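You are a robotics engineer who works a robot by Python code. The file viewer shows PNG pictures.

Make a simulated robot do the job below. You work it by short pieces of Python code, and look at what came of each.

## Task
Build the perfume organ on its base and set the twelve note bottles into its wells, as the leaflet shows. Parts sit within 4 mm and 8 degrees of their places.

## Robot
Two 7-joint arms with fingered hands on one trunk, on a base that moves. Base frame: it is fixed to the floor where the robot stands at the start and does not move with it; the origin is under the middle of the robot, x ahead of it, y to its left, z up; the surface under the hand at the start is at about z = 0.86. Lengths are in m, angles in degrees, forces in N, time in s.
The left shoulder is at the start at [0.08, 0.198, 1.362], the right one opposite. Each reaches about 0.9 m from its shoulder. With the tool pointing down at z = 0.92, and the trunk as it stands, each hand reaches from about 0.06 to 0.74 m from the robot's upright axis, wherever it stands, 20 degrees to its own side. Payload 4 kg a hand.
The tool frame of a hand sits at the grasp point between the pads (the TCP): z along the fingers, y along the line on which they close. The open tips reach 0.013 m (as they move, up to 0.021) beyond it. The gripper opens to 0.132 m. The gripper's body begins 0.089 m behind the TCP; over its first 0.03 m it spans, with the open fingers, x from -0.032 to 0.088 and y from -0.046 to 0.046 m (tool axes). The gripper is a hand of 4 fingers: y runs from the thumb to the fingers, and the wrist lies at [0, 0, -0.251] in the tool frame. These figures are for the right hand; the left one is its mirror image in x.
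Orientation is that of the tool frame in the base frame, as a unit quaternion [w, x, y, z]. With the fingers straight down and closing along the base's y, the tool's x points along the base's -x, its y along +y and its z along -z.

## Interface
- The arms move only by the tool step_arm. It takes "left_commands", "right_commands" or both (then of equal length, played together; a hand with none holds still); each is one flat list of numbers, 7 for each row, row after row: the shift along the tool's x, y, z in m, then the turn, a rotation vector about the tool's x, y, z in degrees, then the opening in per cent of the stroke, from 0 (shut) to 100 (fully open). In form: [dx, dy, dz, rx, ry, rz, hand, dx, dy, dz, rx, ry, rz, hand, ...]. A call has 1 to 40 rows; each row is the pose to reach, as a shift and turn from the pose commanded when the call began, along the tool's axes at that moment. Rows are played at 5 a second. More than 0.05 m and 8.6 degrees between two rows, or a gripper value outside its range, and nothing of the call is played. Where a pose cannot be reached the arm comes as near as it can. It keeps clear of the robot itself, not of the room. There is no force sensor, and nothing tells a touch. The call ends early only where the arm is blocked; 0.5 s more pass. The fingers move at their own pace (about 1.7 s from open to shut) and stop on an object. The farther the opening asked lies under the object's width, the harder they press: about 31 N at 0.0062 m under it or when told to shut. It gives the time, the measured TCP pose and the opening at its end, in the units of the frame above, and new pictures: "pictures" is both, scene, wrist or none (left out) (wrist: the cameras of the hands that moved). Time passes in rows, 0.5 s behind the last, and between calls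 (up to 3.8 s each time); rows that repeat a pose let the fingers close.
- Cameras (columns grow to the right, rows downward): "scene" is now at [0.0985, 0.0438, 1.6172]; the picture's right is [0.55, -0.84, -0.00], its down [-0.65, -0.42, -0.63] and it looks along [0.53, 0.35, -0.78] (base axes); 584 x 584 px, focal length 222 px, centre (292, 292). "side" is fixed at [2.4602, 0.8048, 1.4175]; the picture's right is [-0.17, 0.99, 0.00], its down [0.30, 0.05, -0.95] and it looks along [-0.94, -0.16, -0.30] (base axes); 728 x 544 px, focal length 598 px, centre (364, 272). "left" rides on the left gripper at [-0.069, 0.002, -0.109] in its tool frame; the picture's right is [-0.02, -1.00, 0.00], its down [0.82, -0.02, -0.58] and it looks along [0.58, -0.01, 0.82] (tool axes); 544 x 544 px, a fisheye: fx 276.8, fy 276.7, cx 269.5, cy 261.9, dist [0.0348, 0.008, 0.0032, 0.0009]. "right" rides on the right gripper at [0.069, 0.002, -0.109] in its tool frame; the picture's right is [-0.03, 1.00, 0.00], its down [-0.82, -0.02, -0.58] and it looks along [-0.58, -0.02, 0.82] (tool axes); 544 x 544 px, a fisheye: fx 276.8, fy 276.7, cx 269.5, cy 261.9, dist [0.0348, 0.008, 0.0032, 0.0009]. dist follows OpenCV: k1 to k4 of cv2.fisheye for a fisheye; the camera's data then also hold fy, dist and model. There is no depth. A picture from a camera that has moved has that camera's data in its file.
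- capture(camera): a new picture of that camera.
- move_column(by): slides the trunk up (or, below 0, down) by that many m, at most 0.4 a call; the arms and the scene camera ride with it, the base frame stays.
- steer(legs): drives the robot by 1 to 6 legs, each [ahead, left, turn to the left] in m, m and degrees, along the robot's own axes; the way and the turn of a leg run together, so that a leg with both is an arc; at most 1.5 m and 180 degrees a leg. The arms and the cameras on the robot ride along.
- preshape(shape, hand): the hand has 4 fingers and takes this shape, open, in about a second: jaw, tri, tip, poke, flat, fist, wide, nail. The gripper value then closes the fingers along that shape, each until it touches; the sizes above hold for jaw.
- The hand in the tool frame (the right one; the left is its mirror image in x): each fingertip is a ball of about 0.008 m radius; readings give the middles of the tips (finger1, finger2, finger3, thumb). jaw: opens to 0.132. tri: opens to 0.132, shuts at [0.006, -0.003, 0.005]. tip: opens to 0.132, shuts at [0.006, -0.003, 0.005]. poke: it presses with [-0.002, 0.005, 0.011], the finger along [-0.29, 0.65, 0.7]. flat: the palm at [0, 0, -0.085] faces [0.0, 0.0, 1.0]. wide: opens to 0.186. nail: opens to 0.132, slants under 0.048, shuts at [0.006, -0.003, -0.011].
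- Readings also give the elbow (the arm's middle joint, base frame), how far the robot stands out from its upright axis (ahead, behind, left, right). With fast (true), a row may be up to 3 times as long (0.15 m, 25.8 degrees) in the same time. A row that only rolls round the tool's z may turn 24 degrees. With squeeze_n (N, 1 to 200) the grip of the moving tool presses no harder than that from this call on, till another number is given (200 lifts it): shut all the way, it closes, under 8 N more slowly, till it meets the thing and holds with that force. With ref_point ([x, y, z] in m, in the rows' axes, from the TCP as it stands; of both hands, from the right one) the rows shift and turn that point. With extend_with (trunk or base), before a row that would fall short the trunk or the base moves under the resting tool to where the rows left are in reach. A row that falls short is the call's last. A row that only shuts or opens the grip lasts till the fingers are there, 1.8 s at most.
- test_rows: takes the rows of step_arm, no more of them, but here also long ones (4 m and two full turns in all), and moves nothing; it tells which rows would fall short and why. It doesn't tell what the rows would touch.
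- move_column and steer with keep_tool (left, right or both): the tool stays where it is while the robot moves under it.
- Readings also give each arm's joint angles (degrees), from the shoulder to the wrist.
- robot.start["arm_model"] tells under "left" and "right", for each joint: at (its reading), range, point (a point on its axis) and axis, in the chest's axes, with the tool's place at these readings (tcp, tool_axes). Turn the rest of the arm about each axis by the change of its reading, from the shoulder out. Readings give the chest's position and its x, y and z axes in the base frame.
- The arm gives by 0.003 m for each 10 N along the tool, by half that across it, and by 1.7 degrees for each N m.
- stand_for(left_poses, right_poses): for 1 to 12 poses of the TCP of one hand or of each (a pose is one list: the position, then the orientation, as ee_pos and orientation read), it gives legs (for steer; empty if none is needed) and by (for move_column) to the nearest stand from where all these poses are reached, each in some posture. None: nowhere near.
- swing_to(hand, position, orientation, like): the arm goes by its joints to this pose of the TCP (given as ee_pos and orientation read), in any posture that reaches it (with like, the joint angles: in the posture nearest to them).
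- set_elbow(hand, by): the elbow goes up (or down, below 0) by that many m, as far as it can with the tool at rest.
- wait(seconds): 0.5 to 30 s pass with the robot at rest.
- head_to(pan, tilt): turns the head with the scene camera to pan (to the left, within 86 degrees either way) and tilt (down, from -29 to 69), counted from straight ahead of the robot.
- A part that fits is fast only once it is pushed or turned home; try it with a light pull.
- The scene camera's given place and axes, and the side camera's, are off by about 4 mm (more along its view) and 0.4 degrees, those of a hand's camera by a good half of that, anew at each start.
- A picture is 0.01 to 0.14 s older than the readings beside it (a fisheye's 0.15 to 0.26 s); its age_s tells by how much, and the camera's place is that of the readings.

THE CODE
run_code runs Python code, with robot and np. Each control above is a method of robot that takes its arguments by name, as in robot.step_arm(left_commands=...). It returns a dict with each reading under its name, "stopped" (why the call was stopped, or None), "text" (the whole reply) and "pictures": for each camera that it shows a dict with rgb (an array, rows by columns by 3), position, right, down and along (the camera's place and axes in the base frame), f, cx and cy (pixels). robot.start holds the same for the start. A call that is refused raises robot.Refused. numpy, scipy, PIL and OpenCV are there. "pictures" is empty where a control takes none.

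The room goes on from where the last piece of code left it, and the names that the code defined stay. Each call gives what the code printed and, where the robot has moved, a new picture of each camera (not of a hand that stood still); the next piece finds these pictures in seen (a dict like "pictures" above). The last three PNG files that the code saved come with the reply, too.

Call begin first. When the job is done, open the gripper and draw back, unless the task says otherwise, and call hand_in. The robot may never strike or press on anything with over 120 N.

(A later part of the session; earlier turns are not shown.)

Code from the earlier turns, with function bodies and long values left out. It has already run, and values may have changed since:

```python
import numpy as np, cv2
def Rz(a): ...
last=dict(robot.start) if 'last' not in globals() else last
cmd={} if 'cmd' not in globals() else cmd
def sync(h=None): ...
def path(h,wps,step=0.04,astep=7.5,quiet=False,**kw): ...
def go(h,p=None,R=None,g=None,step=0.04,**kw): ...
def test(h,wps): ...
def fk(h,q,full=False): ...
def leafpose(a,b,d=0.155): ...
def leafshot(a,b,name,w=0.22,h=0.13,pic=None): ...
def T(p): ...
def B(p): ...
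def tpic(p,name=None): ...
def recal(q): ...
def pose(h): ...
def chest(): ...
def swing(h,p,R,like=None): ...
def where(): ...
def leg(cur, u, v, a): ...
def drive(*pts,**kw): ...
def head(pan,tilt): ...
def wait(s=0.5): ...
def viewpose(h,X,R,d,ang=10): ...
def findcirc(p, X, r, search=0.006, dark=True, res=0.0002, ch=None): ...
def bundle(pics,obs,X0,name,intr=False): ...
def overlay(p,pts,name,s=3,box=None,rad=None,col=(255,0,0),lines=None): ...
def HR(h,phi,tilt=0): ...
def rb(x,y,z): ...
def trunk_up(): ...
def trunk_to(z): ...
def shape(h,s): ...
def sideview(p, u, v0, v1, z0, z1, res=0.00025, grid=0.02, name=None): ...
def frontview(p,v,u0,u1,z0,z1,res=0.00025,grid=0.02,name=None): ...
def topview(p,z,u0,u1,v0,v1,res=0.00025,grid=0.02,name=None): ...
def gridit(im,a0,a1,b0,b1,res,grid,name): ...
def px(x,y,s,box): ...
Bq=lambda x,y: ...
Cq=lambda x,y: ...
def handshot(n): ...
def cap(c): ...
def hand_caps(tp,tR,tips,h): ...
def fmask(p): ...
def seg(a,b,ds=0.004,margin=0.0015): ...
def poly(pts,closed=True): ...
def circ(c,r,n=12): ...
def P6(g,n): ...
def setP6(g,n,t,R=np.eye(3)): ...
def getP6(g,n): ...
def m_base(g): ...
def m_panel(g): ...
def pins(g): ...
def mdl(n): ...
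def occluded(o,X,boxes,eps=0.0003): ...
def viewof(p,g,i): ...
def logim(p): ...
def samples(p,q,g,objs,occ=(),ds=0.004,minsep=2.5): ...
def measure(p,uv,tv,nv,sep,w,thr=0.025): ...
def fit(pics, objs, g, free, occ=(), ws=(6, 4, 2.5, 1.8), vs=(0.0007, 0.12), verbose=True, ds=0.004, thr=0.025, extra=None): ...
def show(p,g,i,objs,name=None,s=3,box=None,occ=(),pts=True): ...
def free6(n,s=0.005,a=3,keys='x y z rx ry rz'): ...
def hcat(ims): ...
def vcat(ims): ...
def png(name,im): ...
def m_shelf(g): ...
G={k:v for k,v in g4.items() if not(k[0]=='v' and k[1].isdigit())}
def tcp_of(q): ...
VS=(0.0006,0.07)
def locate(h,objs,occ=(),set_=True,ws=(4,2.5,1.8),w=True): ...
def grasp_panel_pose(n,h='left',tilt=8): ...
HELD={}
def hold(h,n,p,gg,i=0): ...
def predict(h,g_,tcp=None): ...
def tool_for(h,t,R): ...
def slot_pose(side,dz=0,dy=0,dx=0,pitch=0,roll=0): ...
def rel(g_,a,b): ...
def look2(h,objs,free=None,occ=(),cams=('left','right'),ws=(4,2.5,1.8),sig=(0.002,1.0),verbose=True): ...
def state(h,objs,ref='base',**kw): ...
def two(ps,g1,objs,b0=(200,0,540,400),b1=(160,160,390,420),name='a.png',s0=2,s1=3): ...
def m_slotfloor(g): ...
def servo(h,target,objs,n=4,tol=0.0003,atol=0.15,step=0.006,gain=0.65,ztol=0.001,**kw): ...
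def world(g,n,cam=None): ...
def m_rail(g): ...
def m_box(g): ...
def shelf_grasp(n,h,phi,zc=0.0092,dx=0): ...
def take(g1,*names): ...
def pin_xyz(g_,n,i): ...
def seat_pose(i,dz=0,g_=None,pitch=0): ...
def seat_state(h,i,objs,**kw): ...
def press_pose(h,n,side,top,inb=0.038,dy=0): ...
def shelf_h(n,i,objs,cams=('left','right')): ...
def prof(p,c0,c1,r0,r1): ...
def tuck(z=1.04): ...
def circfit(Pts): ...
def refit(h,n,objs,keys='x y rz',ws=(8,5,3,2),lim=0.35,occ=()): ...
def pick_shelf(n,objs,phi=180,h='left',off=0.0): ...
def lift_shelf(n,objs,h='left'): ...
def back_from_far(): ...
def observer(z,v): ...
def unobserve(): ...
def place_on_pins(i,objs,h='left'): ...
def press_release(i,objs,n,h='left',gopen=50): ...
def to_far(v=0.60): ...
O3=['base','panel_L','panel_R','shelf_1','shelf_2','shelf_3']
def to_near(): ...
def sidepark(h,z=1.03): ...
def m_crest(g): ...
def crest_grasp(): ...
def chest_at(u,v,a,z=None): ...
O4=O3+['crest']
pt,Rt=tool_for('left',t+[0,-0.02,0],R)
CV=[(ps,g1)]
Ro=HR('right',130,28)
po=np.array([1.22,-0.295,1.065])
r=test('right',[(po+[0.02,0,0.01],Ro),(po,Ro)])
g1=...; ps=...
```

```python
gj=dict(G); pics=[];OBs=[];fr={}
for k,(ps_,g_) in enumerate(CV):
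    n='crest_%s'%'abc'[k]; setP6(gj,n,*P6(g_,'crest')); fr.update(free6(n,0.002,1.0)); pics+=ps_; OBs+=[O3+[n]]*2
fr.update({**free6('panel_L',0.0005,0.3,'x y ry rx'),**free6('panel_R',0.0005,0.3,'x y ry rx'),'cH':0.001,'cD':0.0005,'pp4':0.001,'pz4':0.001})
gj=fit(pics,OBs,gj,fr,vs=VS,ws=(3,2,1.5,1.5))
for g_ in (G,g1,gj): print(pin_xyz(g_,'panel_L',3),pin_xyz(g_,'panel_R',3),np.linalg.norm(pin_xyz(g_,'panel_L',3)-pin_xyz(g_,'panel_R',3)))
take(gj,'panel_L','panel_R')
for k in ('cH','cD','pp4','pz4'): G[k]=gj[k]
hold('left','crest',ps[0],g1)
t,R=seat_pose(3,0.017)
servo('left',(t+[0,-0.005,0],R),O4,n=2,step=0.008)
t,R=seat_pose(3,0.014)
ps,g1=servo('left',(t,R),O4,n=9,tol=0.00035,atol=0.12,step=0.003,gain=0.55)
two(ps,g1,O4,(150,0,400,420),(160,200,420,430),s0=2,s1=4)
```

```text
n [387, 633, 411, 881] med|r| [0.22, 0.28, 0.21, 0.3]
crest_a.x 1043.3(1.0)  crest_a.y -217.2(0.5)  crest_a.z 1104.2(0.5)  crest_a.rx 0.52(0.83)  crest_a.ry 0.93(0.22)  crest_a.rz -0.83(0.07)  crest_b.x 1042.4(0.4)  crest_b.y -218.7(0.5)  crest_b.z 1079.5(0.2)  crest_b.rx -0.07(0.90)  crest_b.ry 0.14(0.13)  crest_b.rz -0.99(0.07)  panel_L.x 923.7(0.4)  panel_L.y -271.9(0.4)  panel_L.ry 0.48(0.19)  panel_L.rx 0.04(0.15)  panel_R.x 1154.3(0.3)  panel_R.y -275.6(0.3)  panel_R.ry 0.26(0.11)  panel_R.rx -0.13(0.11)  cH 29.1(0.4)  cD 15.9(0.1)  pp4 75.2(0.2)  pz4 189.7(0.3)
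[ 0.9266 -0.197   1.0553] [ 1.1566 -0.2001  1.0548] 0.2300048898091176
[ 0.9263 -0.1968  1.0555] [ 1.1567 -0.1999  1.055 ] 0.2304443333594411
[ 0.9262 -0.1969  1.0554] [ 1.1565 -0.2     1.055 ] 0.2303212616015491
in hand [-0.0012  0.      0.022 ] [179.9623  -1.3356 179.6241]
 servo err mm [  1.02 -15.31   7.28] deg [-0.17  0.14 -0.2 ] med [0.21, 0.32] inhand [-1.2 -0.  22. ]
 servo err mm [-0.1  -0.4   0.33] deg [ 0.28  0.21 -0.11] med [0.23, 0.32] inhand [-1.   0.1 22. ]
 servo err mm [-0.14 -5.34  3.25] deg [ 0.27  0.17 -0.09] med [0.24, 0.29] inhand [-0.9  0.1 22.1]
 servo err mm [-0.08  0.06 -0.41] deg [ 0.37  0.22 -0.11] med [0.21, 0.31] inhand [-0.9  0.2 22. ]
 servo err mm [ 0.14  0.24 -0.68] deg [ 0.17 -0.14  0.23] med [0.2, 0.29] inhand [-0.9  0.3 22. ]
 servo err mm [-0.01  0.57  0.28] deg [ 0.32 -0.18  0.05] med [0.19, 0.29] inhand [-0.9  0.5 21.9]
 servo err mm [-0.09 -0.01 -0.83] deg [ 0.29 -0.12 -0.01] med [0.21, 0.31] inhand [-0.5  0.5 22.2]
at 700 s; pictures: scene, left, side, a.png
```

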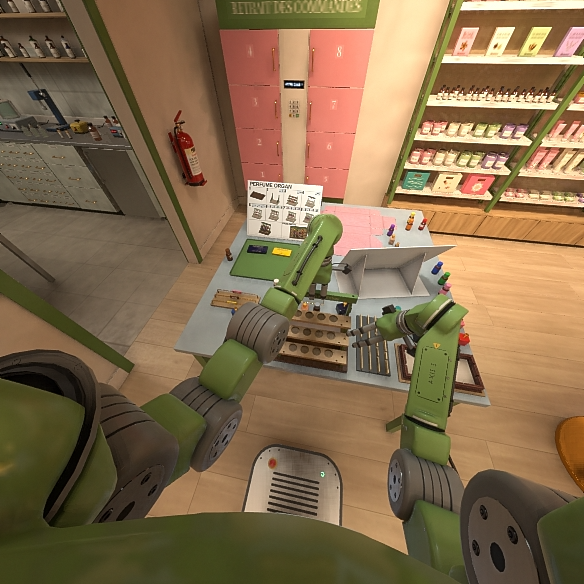

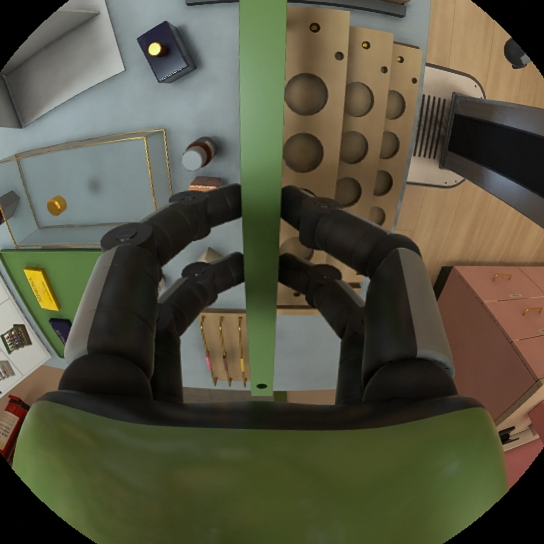

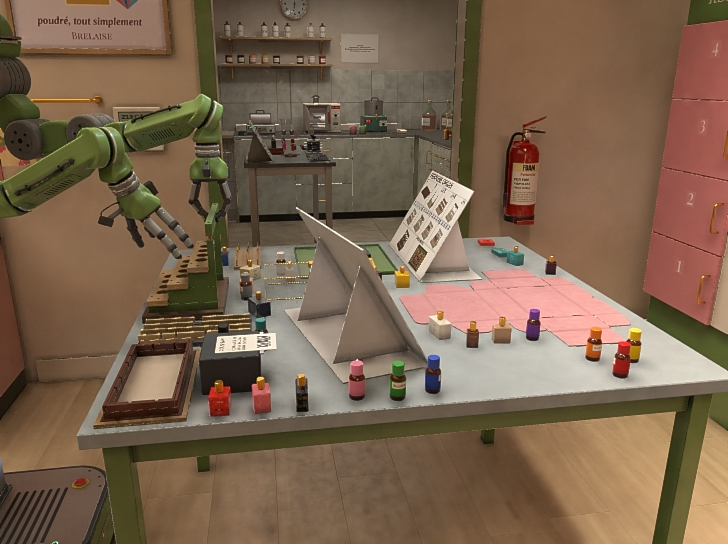

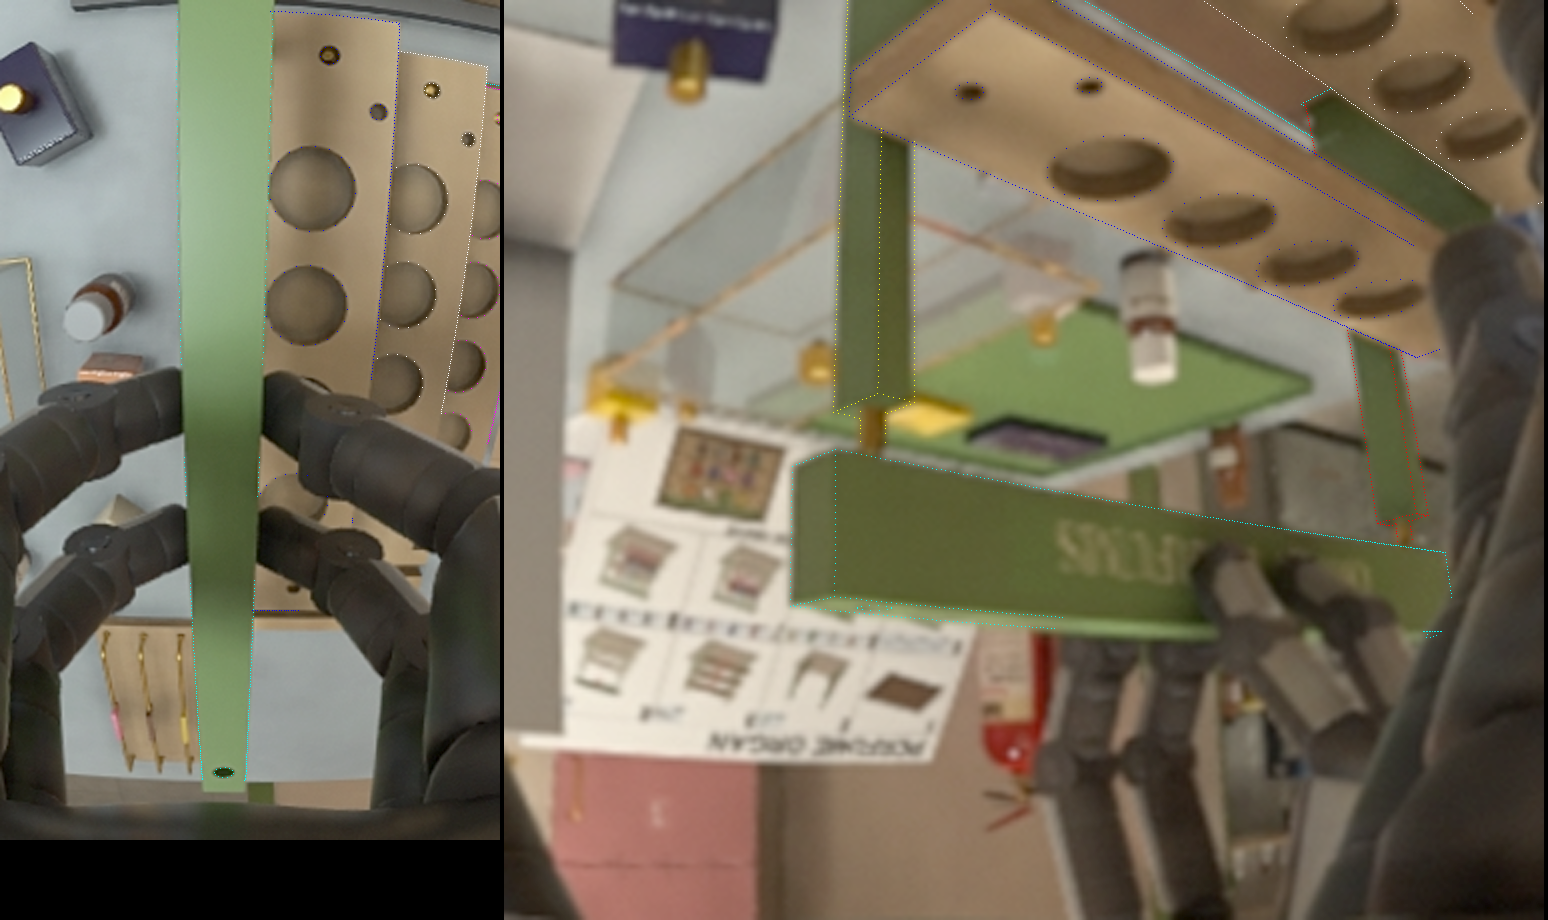

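```python
go('left',cmd['left'][0]+[0,0,-0.007],step=0.001,quiet=True)
ps,g1=seat_state('left',3,O4)
two(ps,g1,O4,(150,0,400,420),(160,200,420,430),s0=2,s1=4)
```

```text
L mm [ 0.2 -0.1  6.7] R mm [-0.1  0.5  7.5] roll 0.28 | tcp-cmd [0.2 0.2 0.9] | inhand [-0.5  0.5 22.1] [-0.06  0.08 -0.03] med [0.2, 0.3]
at 702 s; pictures: scene, left, side, a.png
```

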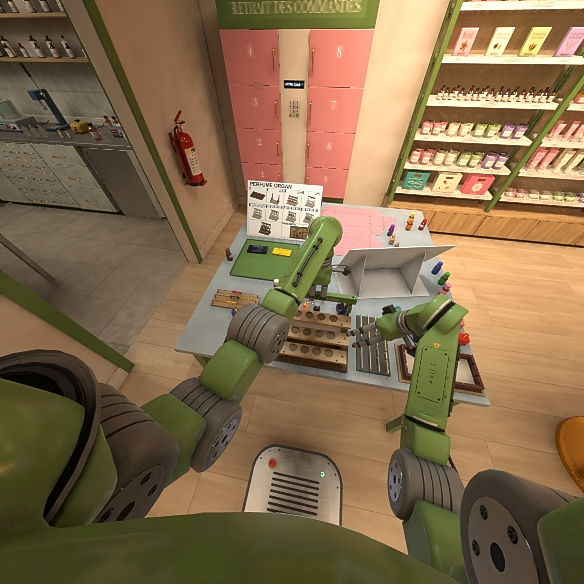

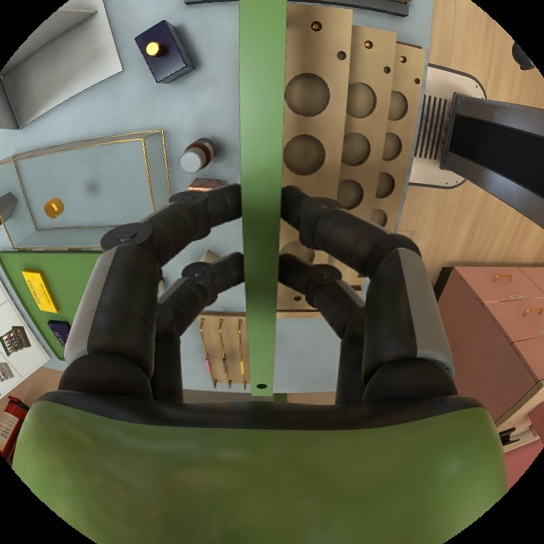

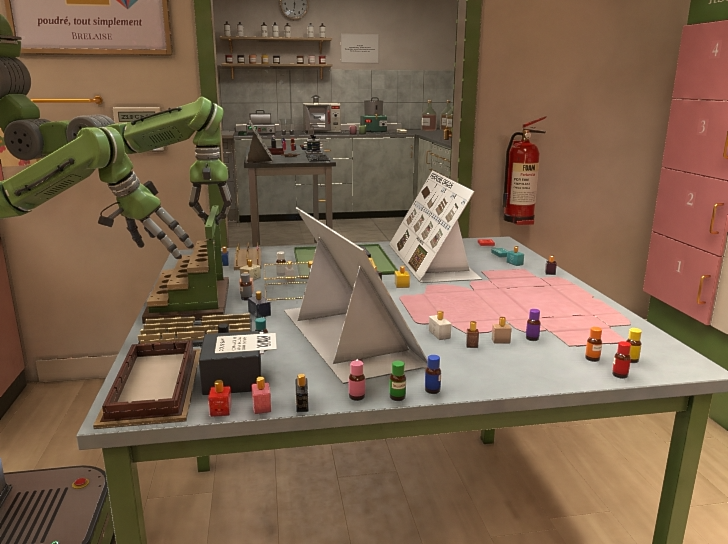

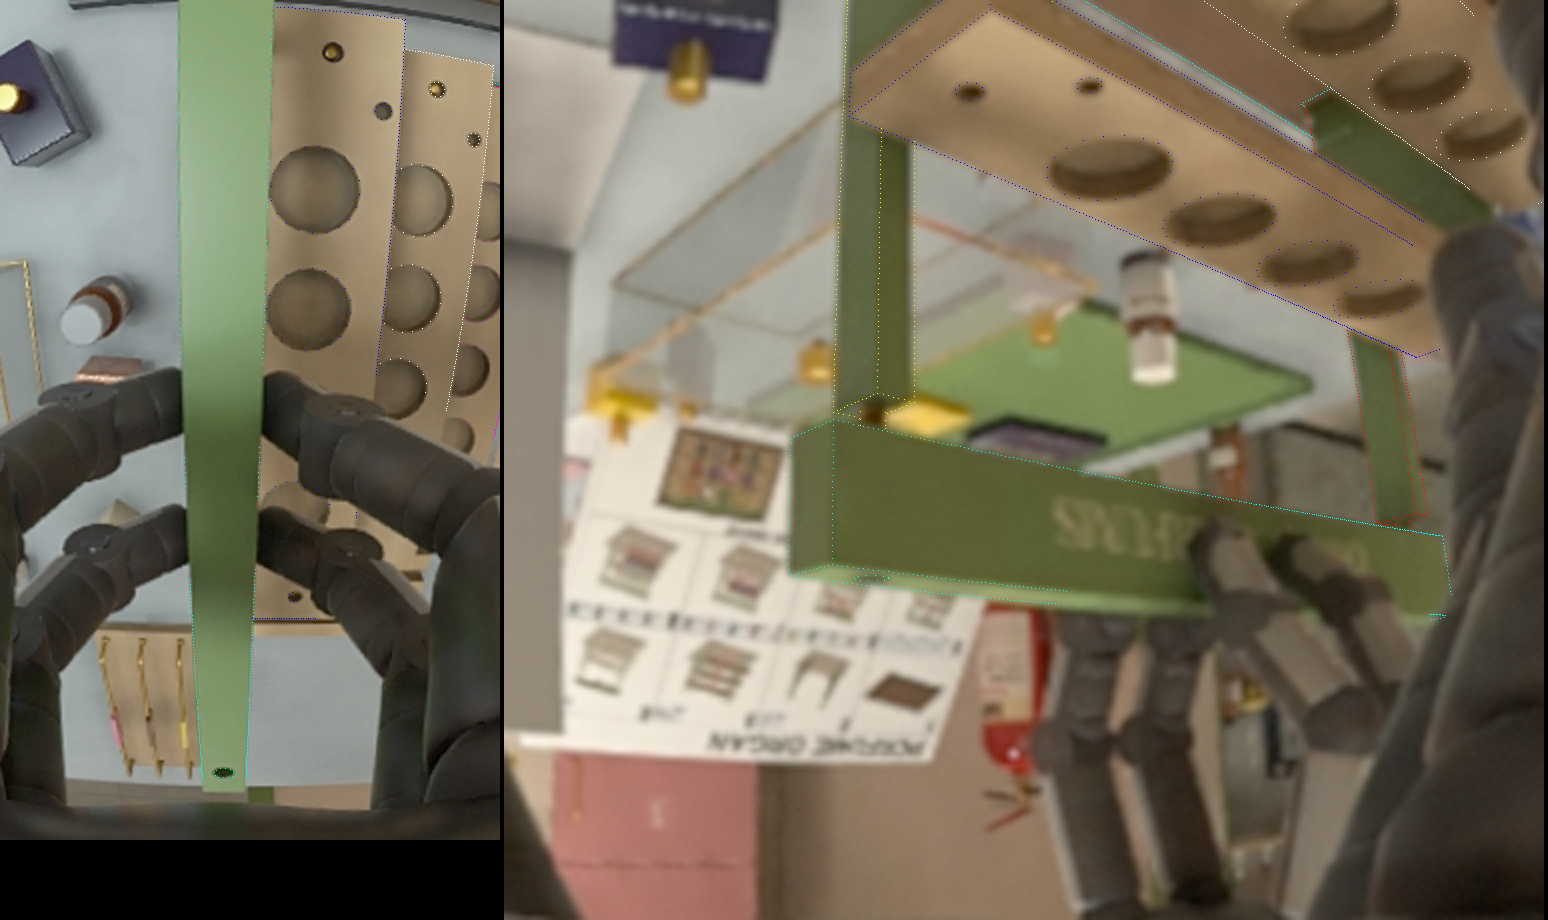

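```python
go('left',cmd['left'][0]+[0,0,-0.005],step=0.001,quiet=True); seat_state('left',3,O4)
go('left',cmd['left'][0]+[0,0,-0.004],step=0.001,quiet=True); ps,g1=seat_state('left',3,O4)
two(ps,g1,O4,(150,0,400,420),(160,200,420,430),s0=2,s1=4)
```

```text
L mm [-0.1  0.2  1.1] R mm [-0.4  1.   1.2] roll 0.17 | tcp-cmd [-0.8  0.5 -0.8] | inhand [-1.2  0.6 21.5] [ 0.11  0.25 -0.22] med [0.24, 0.3]
 L mm [-0.2 -0.2  1.3] R mm [-0.5  0.8  1.1] roll 0.23 | tcp-cmd [-0.5  0.1  3.7] | inhand [-0.8  0.7 21.9] [-0.11  0.31 -0.27] med [0.23, 0.31]
at 705 s; pictures: scene, left, side, a.png
```

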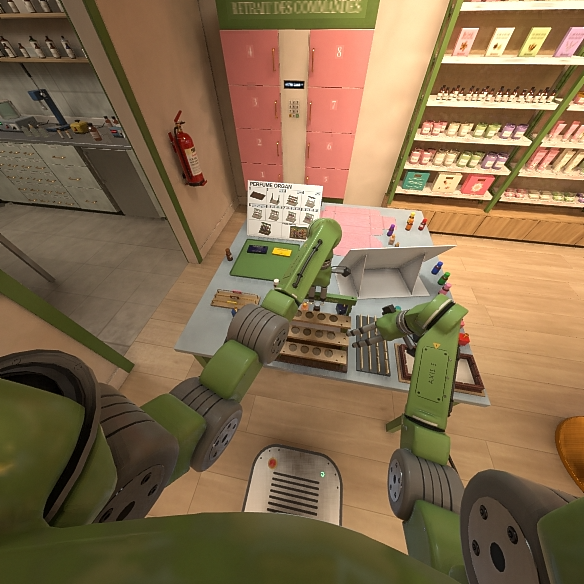

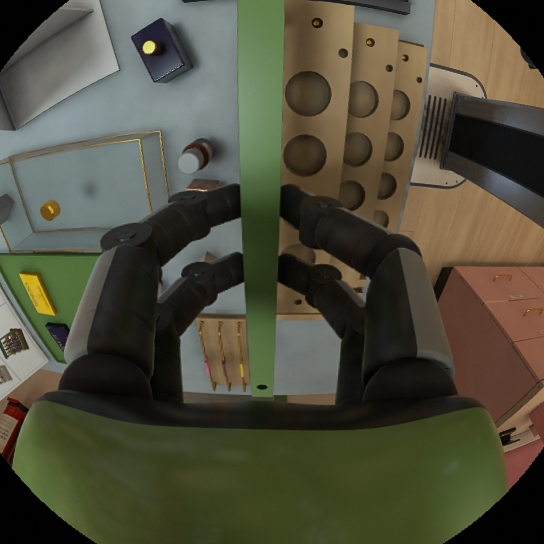

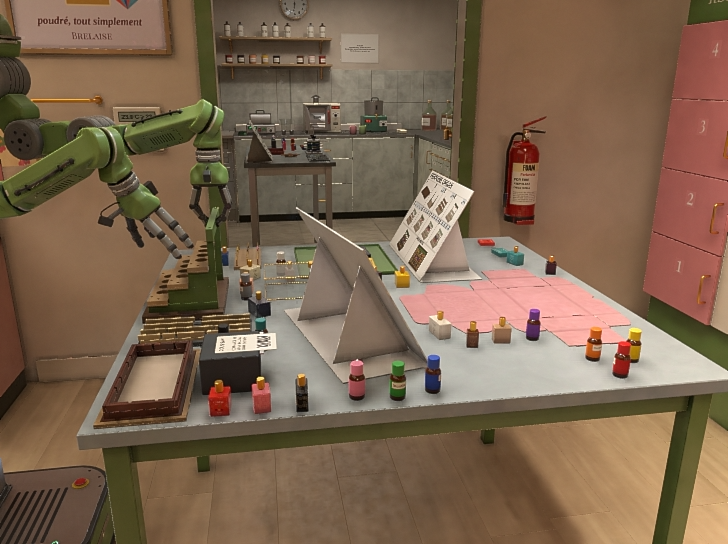

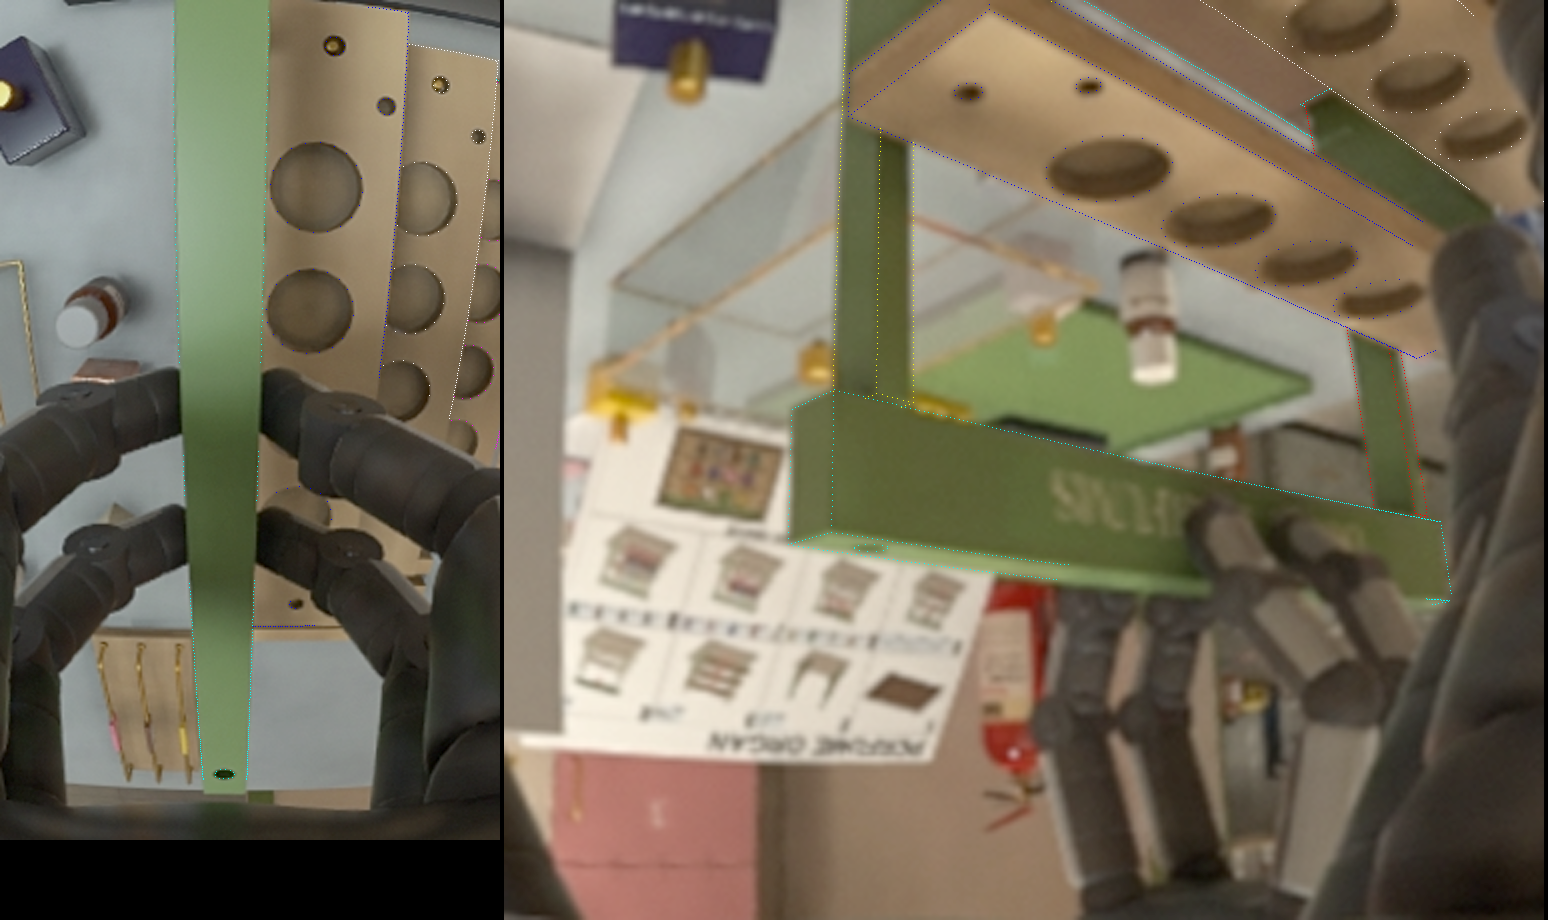

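```python
go('left',cmd['left'][0]+[0,0,0.003],step=0.002,quiet=True)
go('left',g=40,quiet=True); take(g1,'crest')
p0,R0=cmd['left']; path('left',[(p0+[0,0,0.04],None,None,0.008)])
wait(); ps=[cap('left'),cap('right')]; g1=fit(ps,O4,G,free6('crest',0.002,1.0),vs=VS,ws=(4,2.5,1.8)); take(g1,'crest')
print(rel(g1,'crest','base'))
two(ps,g1,O4,(150,0,400,420),(160,200,420,430),s0=2,s1=4)
HELD.pop('left')
```

```text
left at [ 1.0409 -0.2004  1.118 ] err mm [ 0.8 -1.5  0.5] deg [-0.4 -0.1  0. ] w 0.0523 q [-19.2, 28.5, 61.4, 17.9, 53.6, -137.4, 70.8]
n [404, 968] med|r| [0.2, 0.29]
crest.x 1041.3(0.4)  crest.y -198.0(0.3)  crest.z 1056.5(0.2)  crest.rx 0.82(0.61)  crest.ry 0.23(0.10)  crest.rz -0.60(0.07)
(array([0.0011, 0.0752, 0.1787]), array([0.8154, 0.2255, 0.1874]))
at 709 s; pictures: scene, left, side, a.png
```

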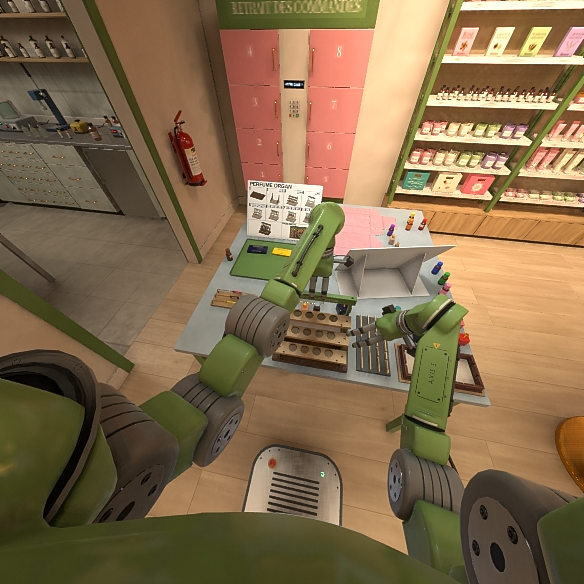

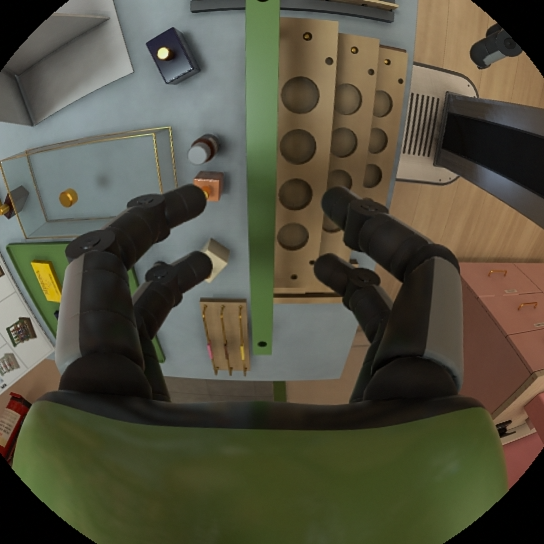

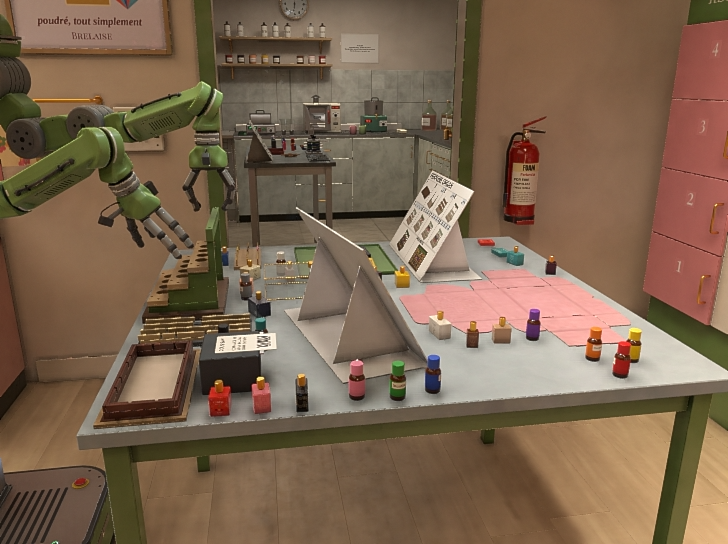

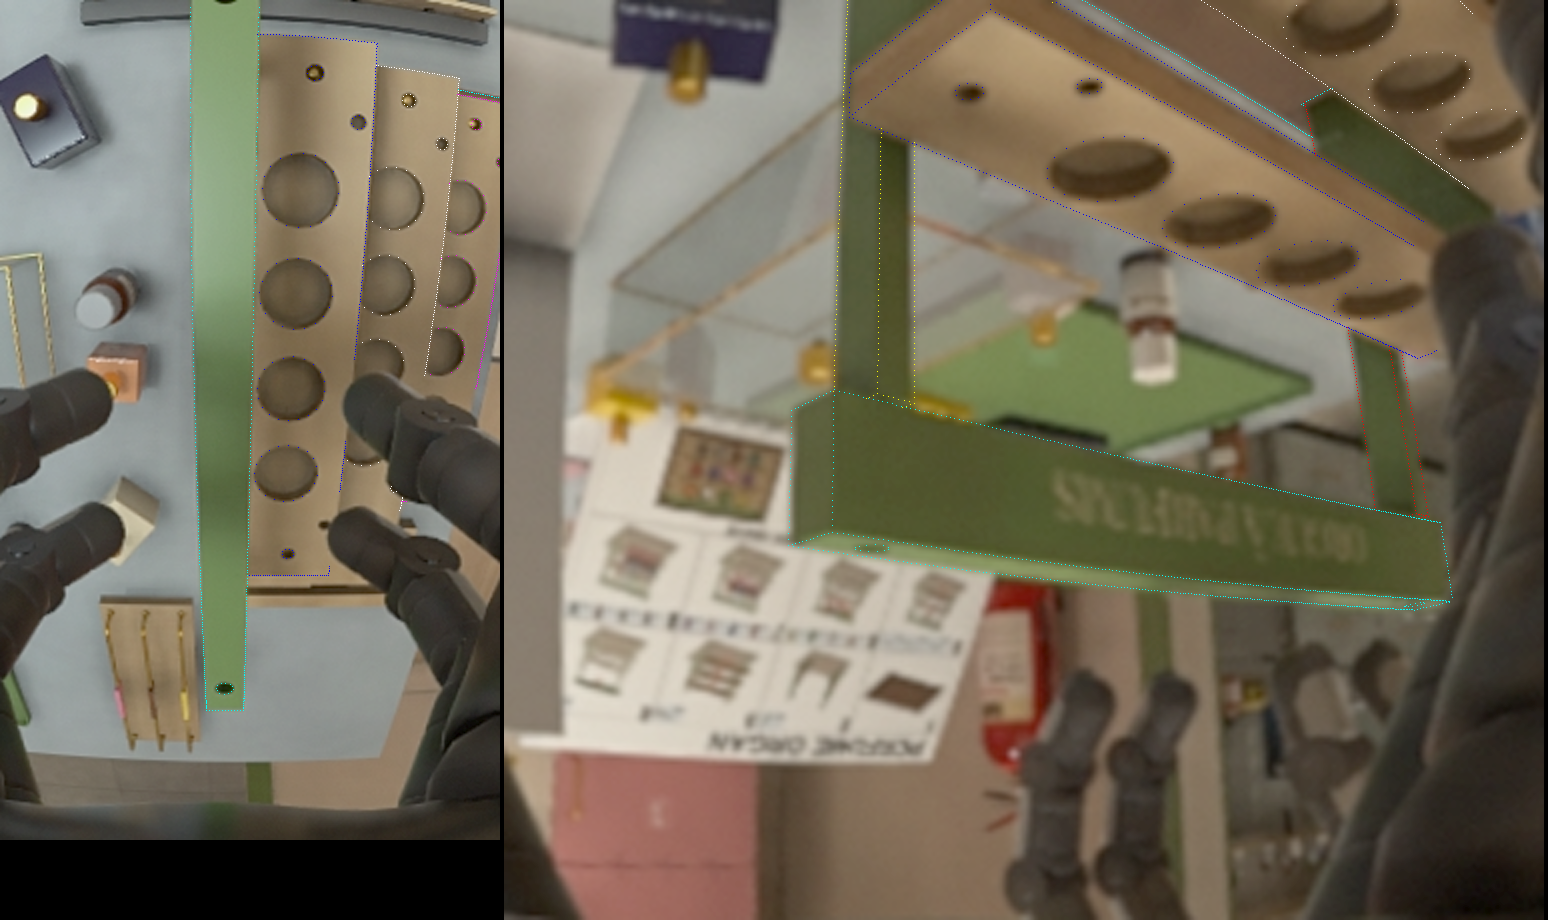

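```python
p0,R0=cmd['right']; path('right',[(p0+[0.05,-0.04,0.01],None),([1.36,-0.40,1.04],HR('right',100,5))],step=0.03,quiet=True)
p0,R0=cmd['left']; path('left',[(p0+[-0.03,-0.08,0.003],None),([0.86,-0.31,1.09],HR('left',180)),([0.80,-0.32,1.05],HR('left',180))],step=0.03)
path('right',[(rb(0.22,-0.55,1.03),HR('right',90-55,0))],step=0.04)
drive((0.80,-0.80,90),(0.80,-0.68,90))
print(pose('left')[0],pose('right')[0],last['trunk travel left (down, up)'])
for n in ('holder','rail_pink','rail_brown','rail_yellow'): print(n,getP6(G,n))
```

```text
STOPPED left stopped in row 7 (right hand): the arm was blocked (arm near the robot's body); the commanded pose is now the measured one ["stopped in row 7 (right hand): the arm was blocked (arm near the robot's body); the commanded pose is now the measured one"]
left at [ 0.9511 -0.2923  1.1106] err mm [151.1  27.7  60.6] deg [-0.2 -1.1 -0.8] w 0.0522 q [-12.2, -9.0, 95.1, 28.0, 63.7, -150.7, 74.4]
Traceback (most recent call last):
  File "code100", line 2, in <module>
    p0,R0=cmd['left']; path('left',[(p0+[-0.03,-0.08,0.003],None),([0.86,-0.31,1.09],HR('left',180)),([0.80,-0.32,1.05],HR('left',180))],step=0.03)
                       ~~~~^^^^^^^^^^^^^^^^^^^^^^^^^^^^^^^^^^^^^^^^^^^^^^^^^^^^^^^^^^^^^^^^^^^^^^^^^^^^^^^^^^^^^^^^^^^^^^^^^^^^^^^^^^^^^^^^^^^^^^^^
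RuntimeError: stopped
at 713 s; pictures: scene, right, left, side
```

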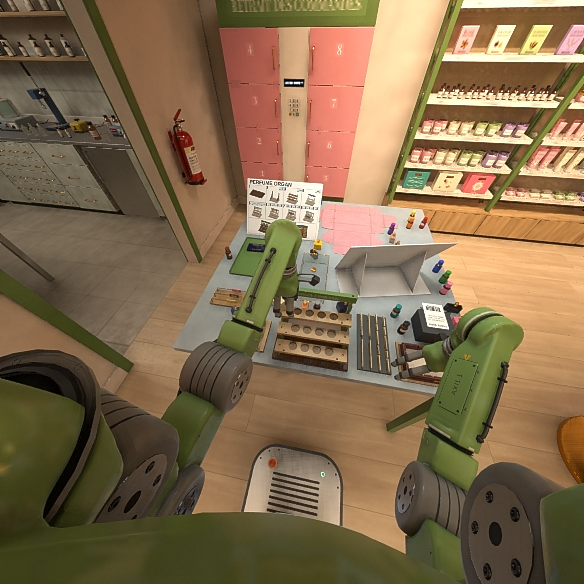

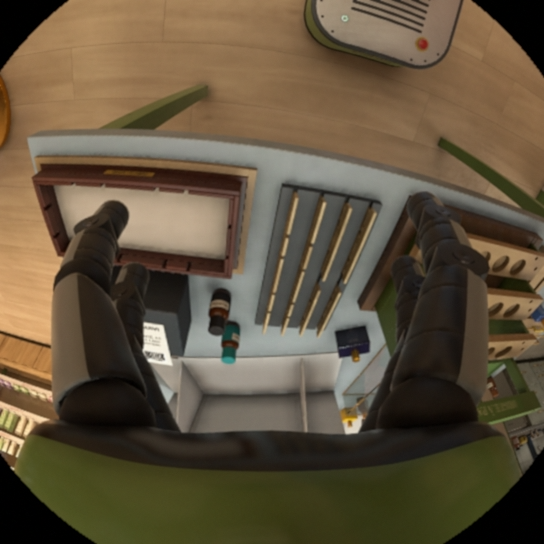

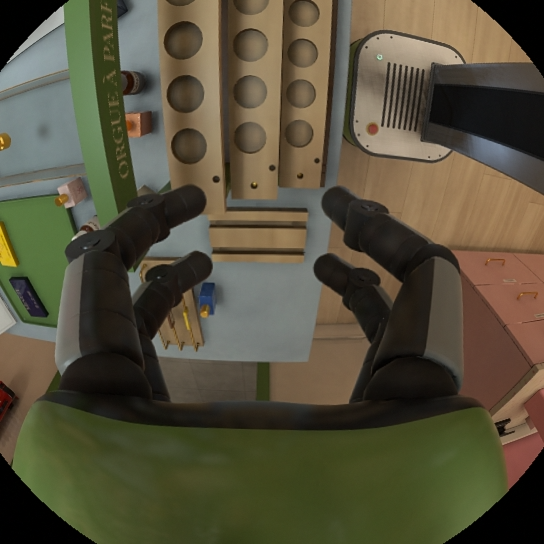

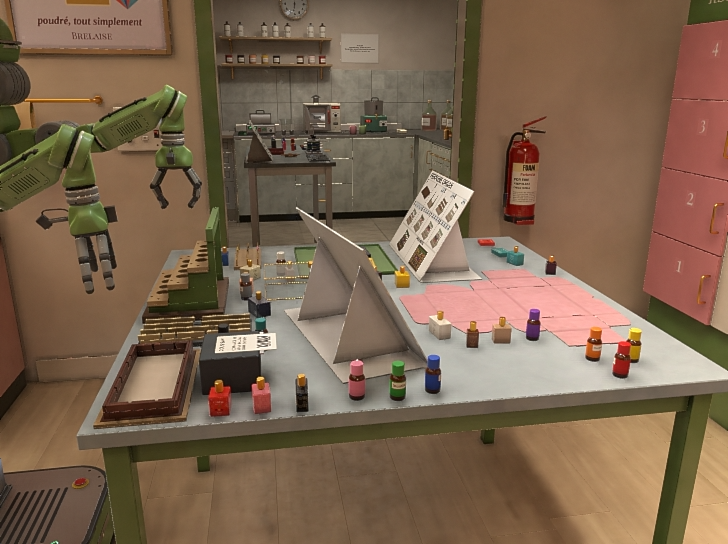

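```python
print(last['text']); sync()
print(last['right_joint angles'],last['chest position'])
test('right',[(rb(0.36,-0.45,1.03),HR('right',60,0)),(rb(0.22,-0.55,1.03),HR('right',90-55,0))])
```

```text
time: 713.4
left_ee_pos: [0.9937, 0.0506, 1.1106]
left_orientation: [0.01, -0.167, 0.986, 0.0]
left_grip_width: 0.0522
left_shape: jaw
left_fingertips: [[-0.0176, 0.0342, 0.0055], [0.0181, 0.0346, 0.0046], [0.0177, -0.0346, 0.005], [-0.0184, -0.0341, 0.0054]]
left_joint angles: [-12.2, -9.0, 95.1, 28.0, 63.7, -150.7, 74.4]
left_elbow: [1.0286, -0.2453, 1.2704]
right_ee_pos: [1.4146, 0.0859, 1.0434]
right_orientation: [-0.022, 0.865, -0.501, -0.037]
right_grip_width: 0.1316
right_shape: jaw
right_fingertips: [[0.0178, 0.0743, 0.0068], [-0.0168, 0.0731, 0.0062], [-0.017, -0.0741, 0.0049], [0.0181, -0.0739, 0.0047]]
right_joint angles: [21.0, -43.0, 86.0, 73.2, 124.3, 145.9, 1.7]
right_elbow: [1.4194, -0.2258, 1.1924]
left joints allow a turn about the tool's z of: [250.0, -90.0]
trunk travel left (down, up): [-0.823, 0.017]
robot x, y, heading: [1.2581, -0.3945, 110.1]
stands out: [0.577, 0.275, 0.277, 0.395]
chest position: [1.2593, -0.3918, 1.4136]
chest axes: [[-0.3395, 0.9406, -0.0019], [-0.9406, -0.3395, 0.0011], [0.0004, 0.0022, 1.0]]
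head pan, tilt: [9.9, 50.0]
stopped in row 7 (right hand): the arm was blocked (arm near the robot's body); the commanded pose is now the measured one
[21.0, -43.0, 86.0, 73.2, 124.3, 145.9, 1.7] [1.2593, -0.3918, 1.4136]
every row is in reach
right fingertips at the last pose, as now bent (base frame): [[1.627, 0.027, 1.024], [1.648, 0.056, 1.025], [1.768, -0.028, 1.025], [1.748, -0.058, 1.025]]
at 713 s; pictures: scene, side
```

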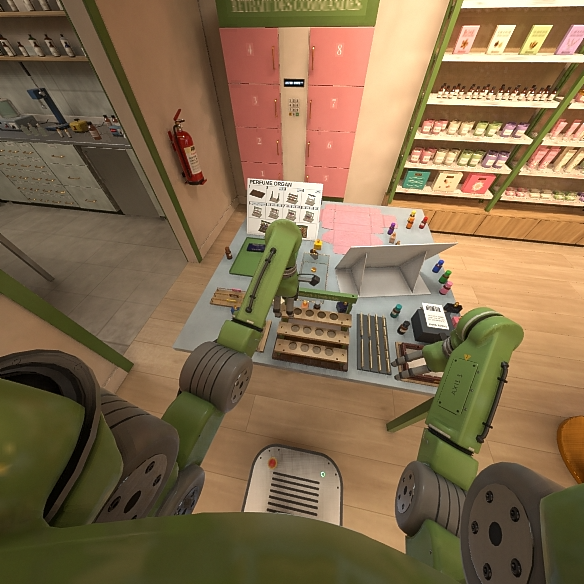

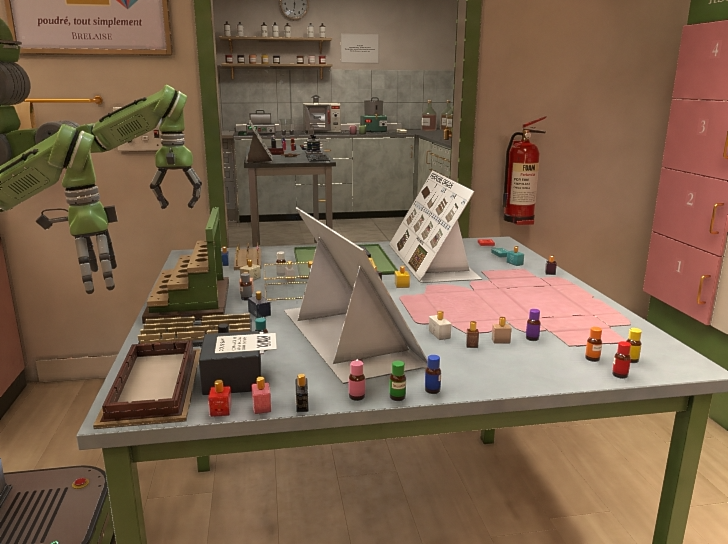

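```python
path('right',[(rb(0.42,-0.40,1.03),HR('right',75,0)),(rb(0.24,-0.56,1.03),HR('right',90-55,0))],step=0.04)
path('left',[([0.88,-0.29,1.08],HR('left',180)),([0.82,-0.30,1.04],HR('left',180))],step=0.03)
drive((0.80,-0.80,90),(0.80,-0.68,90))
print(pose('left')[0],pose('right')[0],last['trunk travel left (down, up)'])
for n in ('holder','rail_pink','rail_brown','rail_yellow'): print(n,getP6(G,n))
```

```text
right at [ 1.6041 -0.5606  1.0324] err mm [-2.8 -0.6  2.4] deg [ 0.  -0.1 -0.1] w 0.1316 q [65.9, -21.4, 77.1, 58.3, 117.5, 150.9, 16.4]
left at [ 0.8205 -0.296   1.0407] err mm [0.5 4.  0.7] deg [-0.  -0.2 -0.1] w 0.0522 q [4.6, -14.7, 81.7, 44.4, 57.9, -144.9, 53.3]
robot [ 0.806 -0.802 90.   ] out [0.571, 0.275, 0.292, 0.624]
robot [ 0.803 -0.677 89.7  ] out [0.573, 0.275, 0.289, 0.626]
[ 0.5738 -0.1713  1.0397] [ 1.3584 -0.4381  1.0316] [-0.82, 0.02]
holder [ 0.671  -0.1232  0.8708  0.      0.     -0.8038]
rail_pink [ 0.6716 -0.0911  0.87    0.1628  0.     -0.644 ]
rail_brown [ 0.6712 -0.1229  0.87    0.7268  0.     -0.6784]
rail_yellow [ 0.6707 -0.1551  0.87    0.2898  0.     -0.6997]
at 722 s; pictures: scene, right, left, side
```

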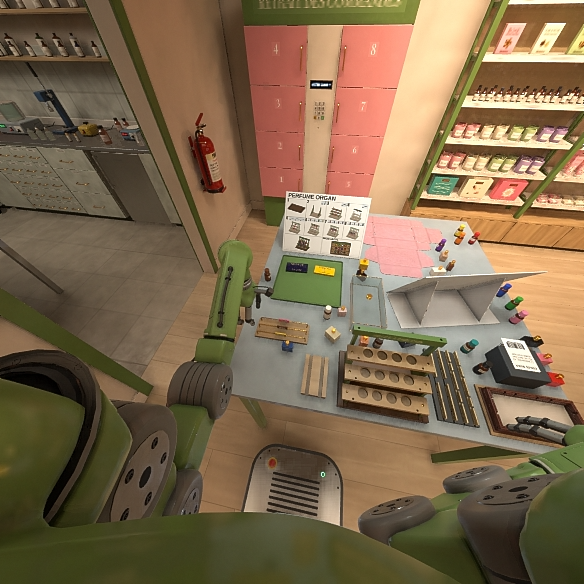

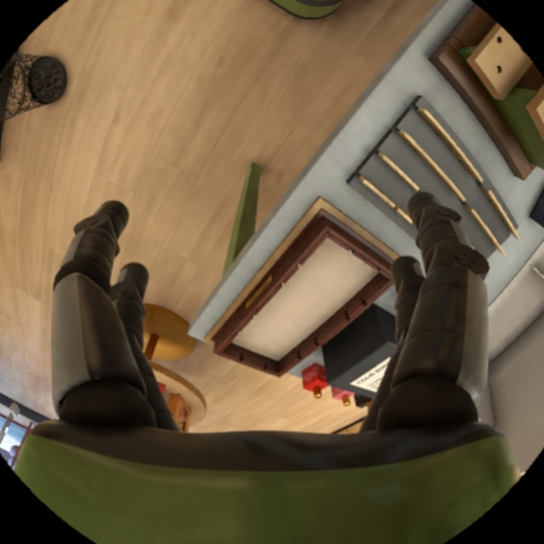

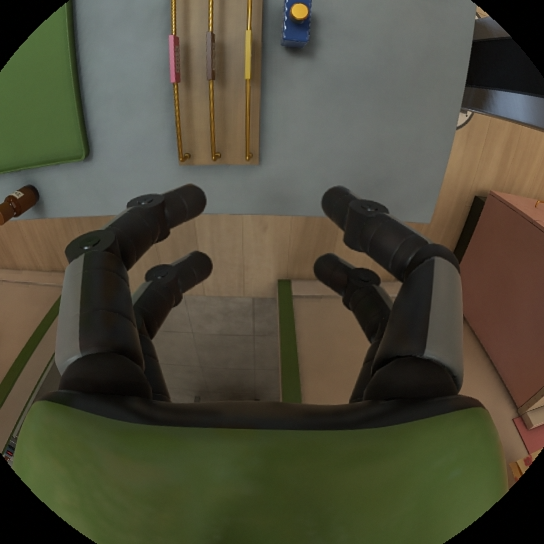

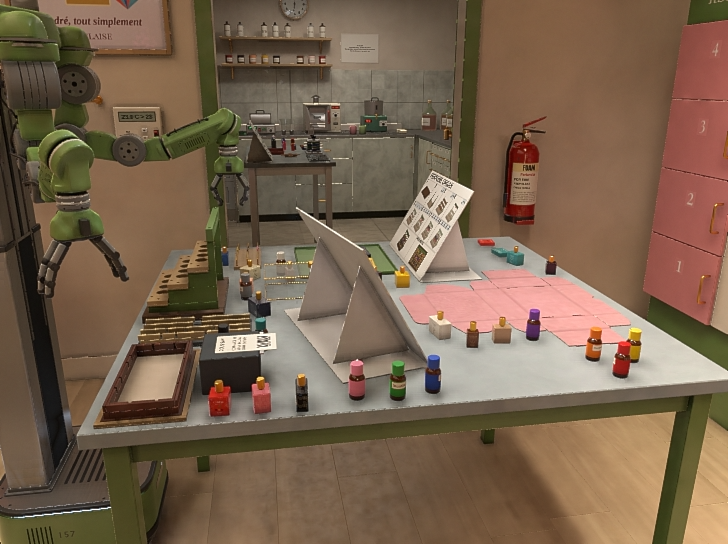

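```python
RO=['holder','rail_pink','rail_brown','rail_yellow']
def rail_grasp(n,zc=0.027,dv=0.0):
    t,R=P6(G,n); return t+R@np.array([0,dv,zc+0.005]),Rz(G[n+'.rz'])@HR('left',180,0)
pg,Rg=rail_grasp('rail_pink')
go('left',pg+[0,-0.06,0.085],Rg,g=25,step=0.03); wait(); pa=cap('left')
go('left',pg+[0,0,0.045],Rg,step=0.02); wait(); pb=cap('left')
fr={**free6('holder',0.003,1,'x y rz')}
for n in RO[1:]: fr.update(free6(n,0.002,1.5,'x y rz rx'))
g1=fit([pa,pb],RO,G,fr,vs=VS,ws=(4,2.5,2,1.5))
png('a.png',hcat([show(pa,g1,0,RO,None,3,(120,0,400,300)),show(pb,g1,1,RO,None,3,(200,0,460,330))]))
```

```text
left at [ 0.6748 -0.1521  0.9858] err mm [ 3.2 -0.9 -1.2] deg [ 0.   0.2 -0. ] w 0.0334 q [-8.8, -7.4, 69.9, 41.6, 47.5, -131.1, 56.2]
left at [ 0.6705 -0.0906  0.9492] err mm [-1.1  0.6  2.2] deg [ 0.1  0.1 -0. ] w 0.0339 q [-7.1, 11.4, 51.9, 33.2, 40.2, -118.8, 47.1]
n [259, 241] med|r| [0.18, 0.15]
holder.x 671.7(0.4)  holder.y -122.9(0.4)  holder.rz -0.87(0.10)  rail_pink.x 671.2(0.6)  rail_pink.y -90.9(0.6)  rail_pink.rz -0.84(0.11)  rail_pink.rx -0.05(0.97)  rail_brown.x 672.1(0.5)  rail_brown.y -122.7(0.6)  rail_brown.rz -0.81(0.11)  rail_brown.rx 0.48(1.05)  rail_yellow.x 671.9(0.5)  rail_yellow.y -154.9(0.6)  rail_yellow.rz -0.82(0.12)  rail_yellow.rx 0.12(1.06)
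at 726 s; pictures: scene, left, side, a.png
```

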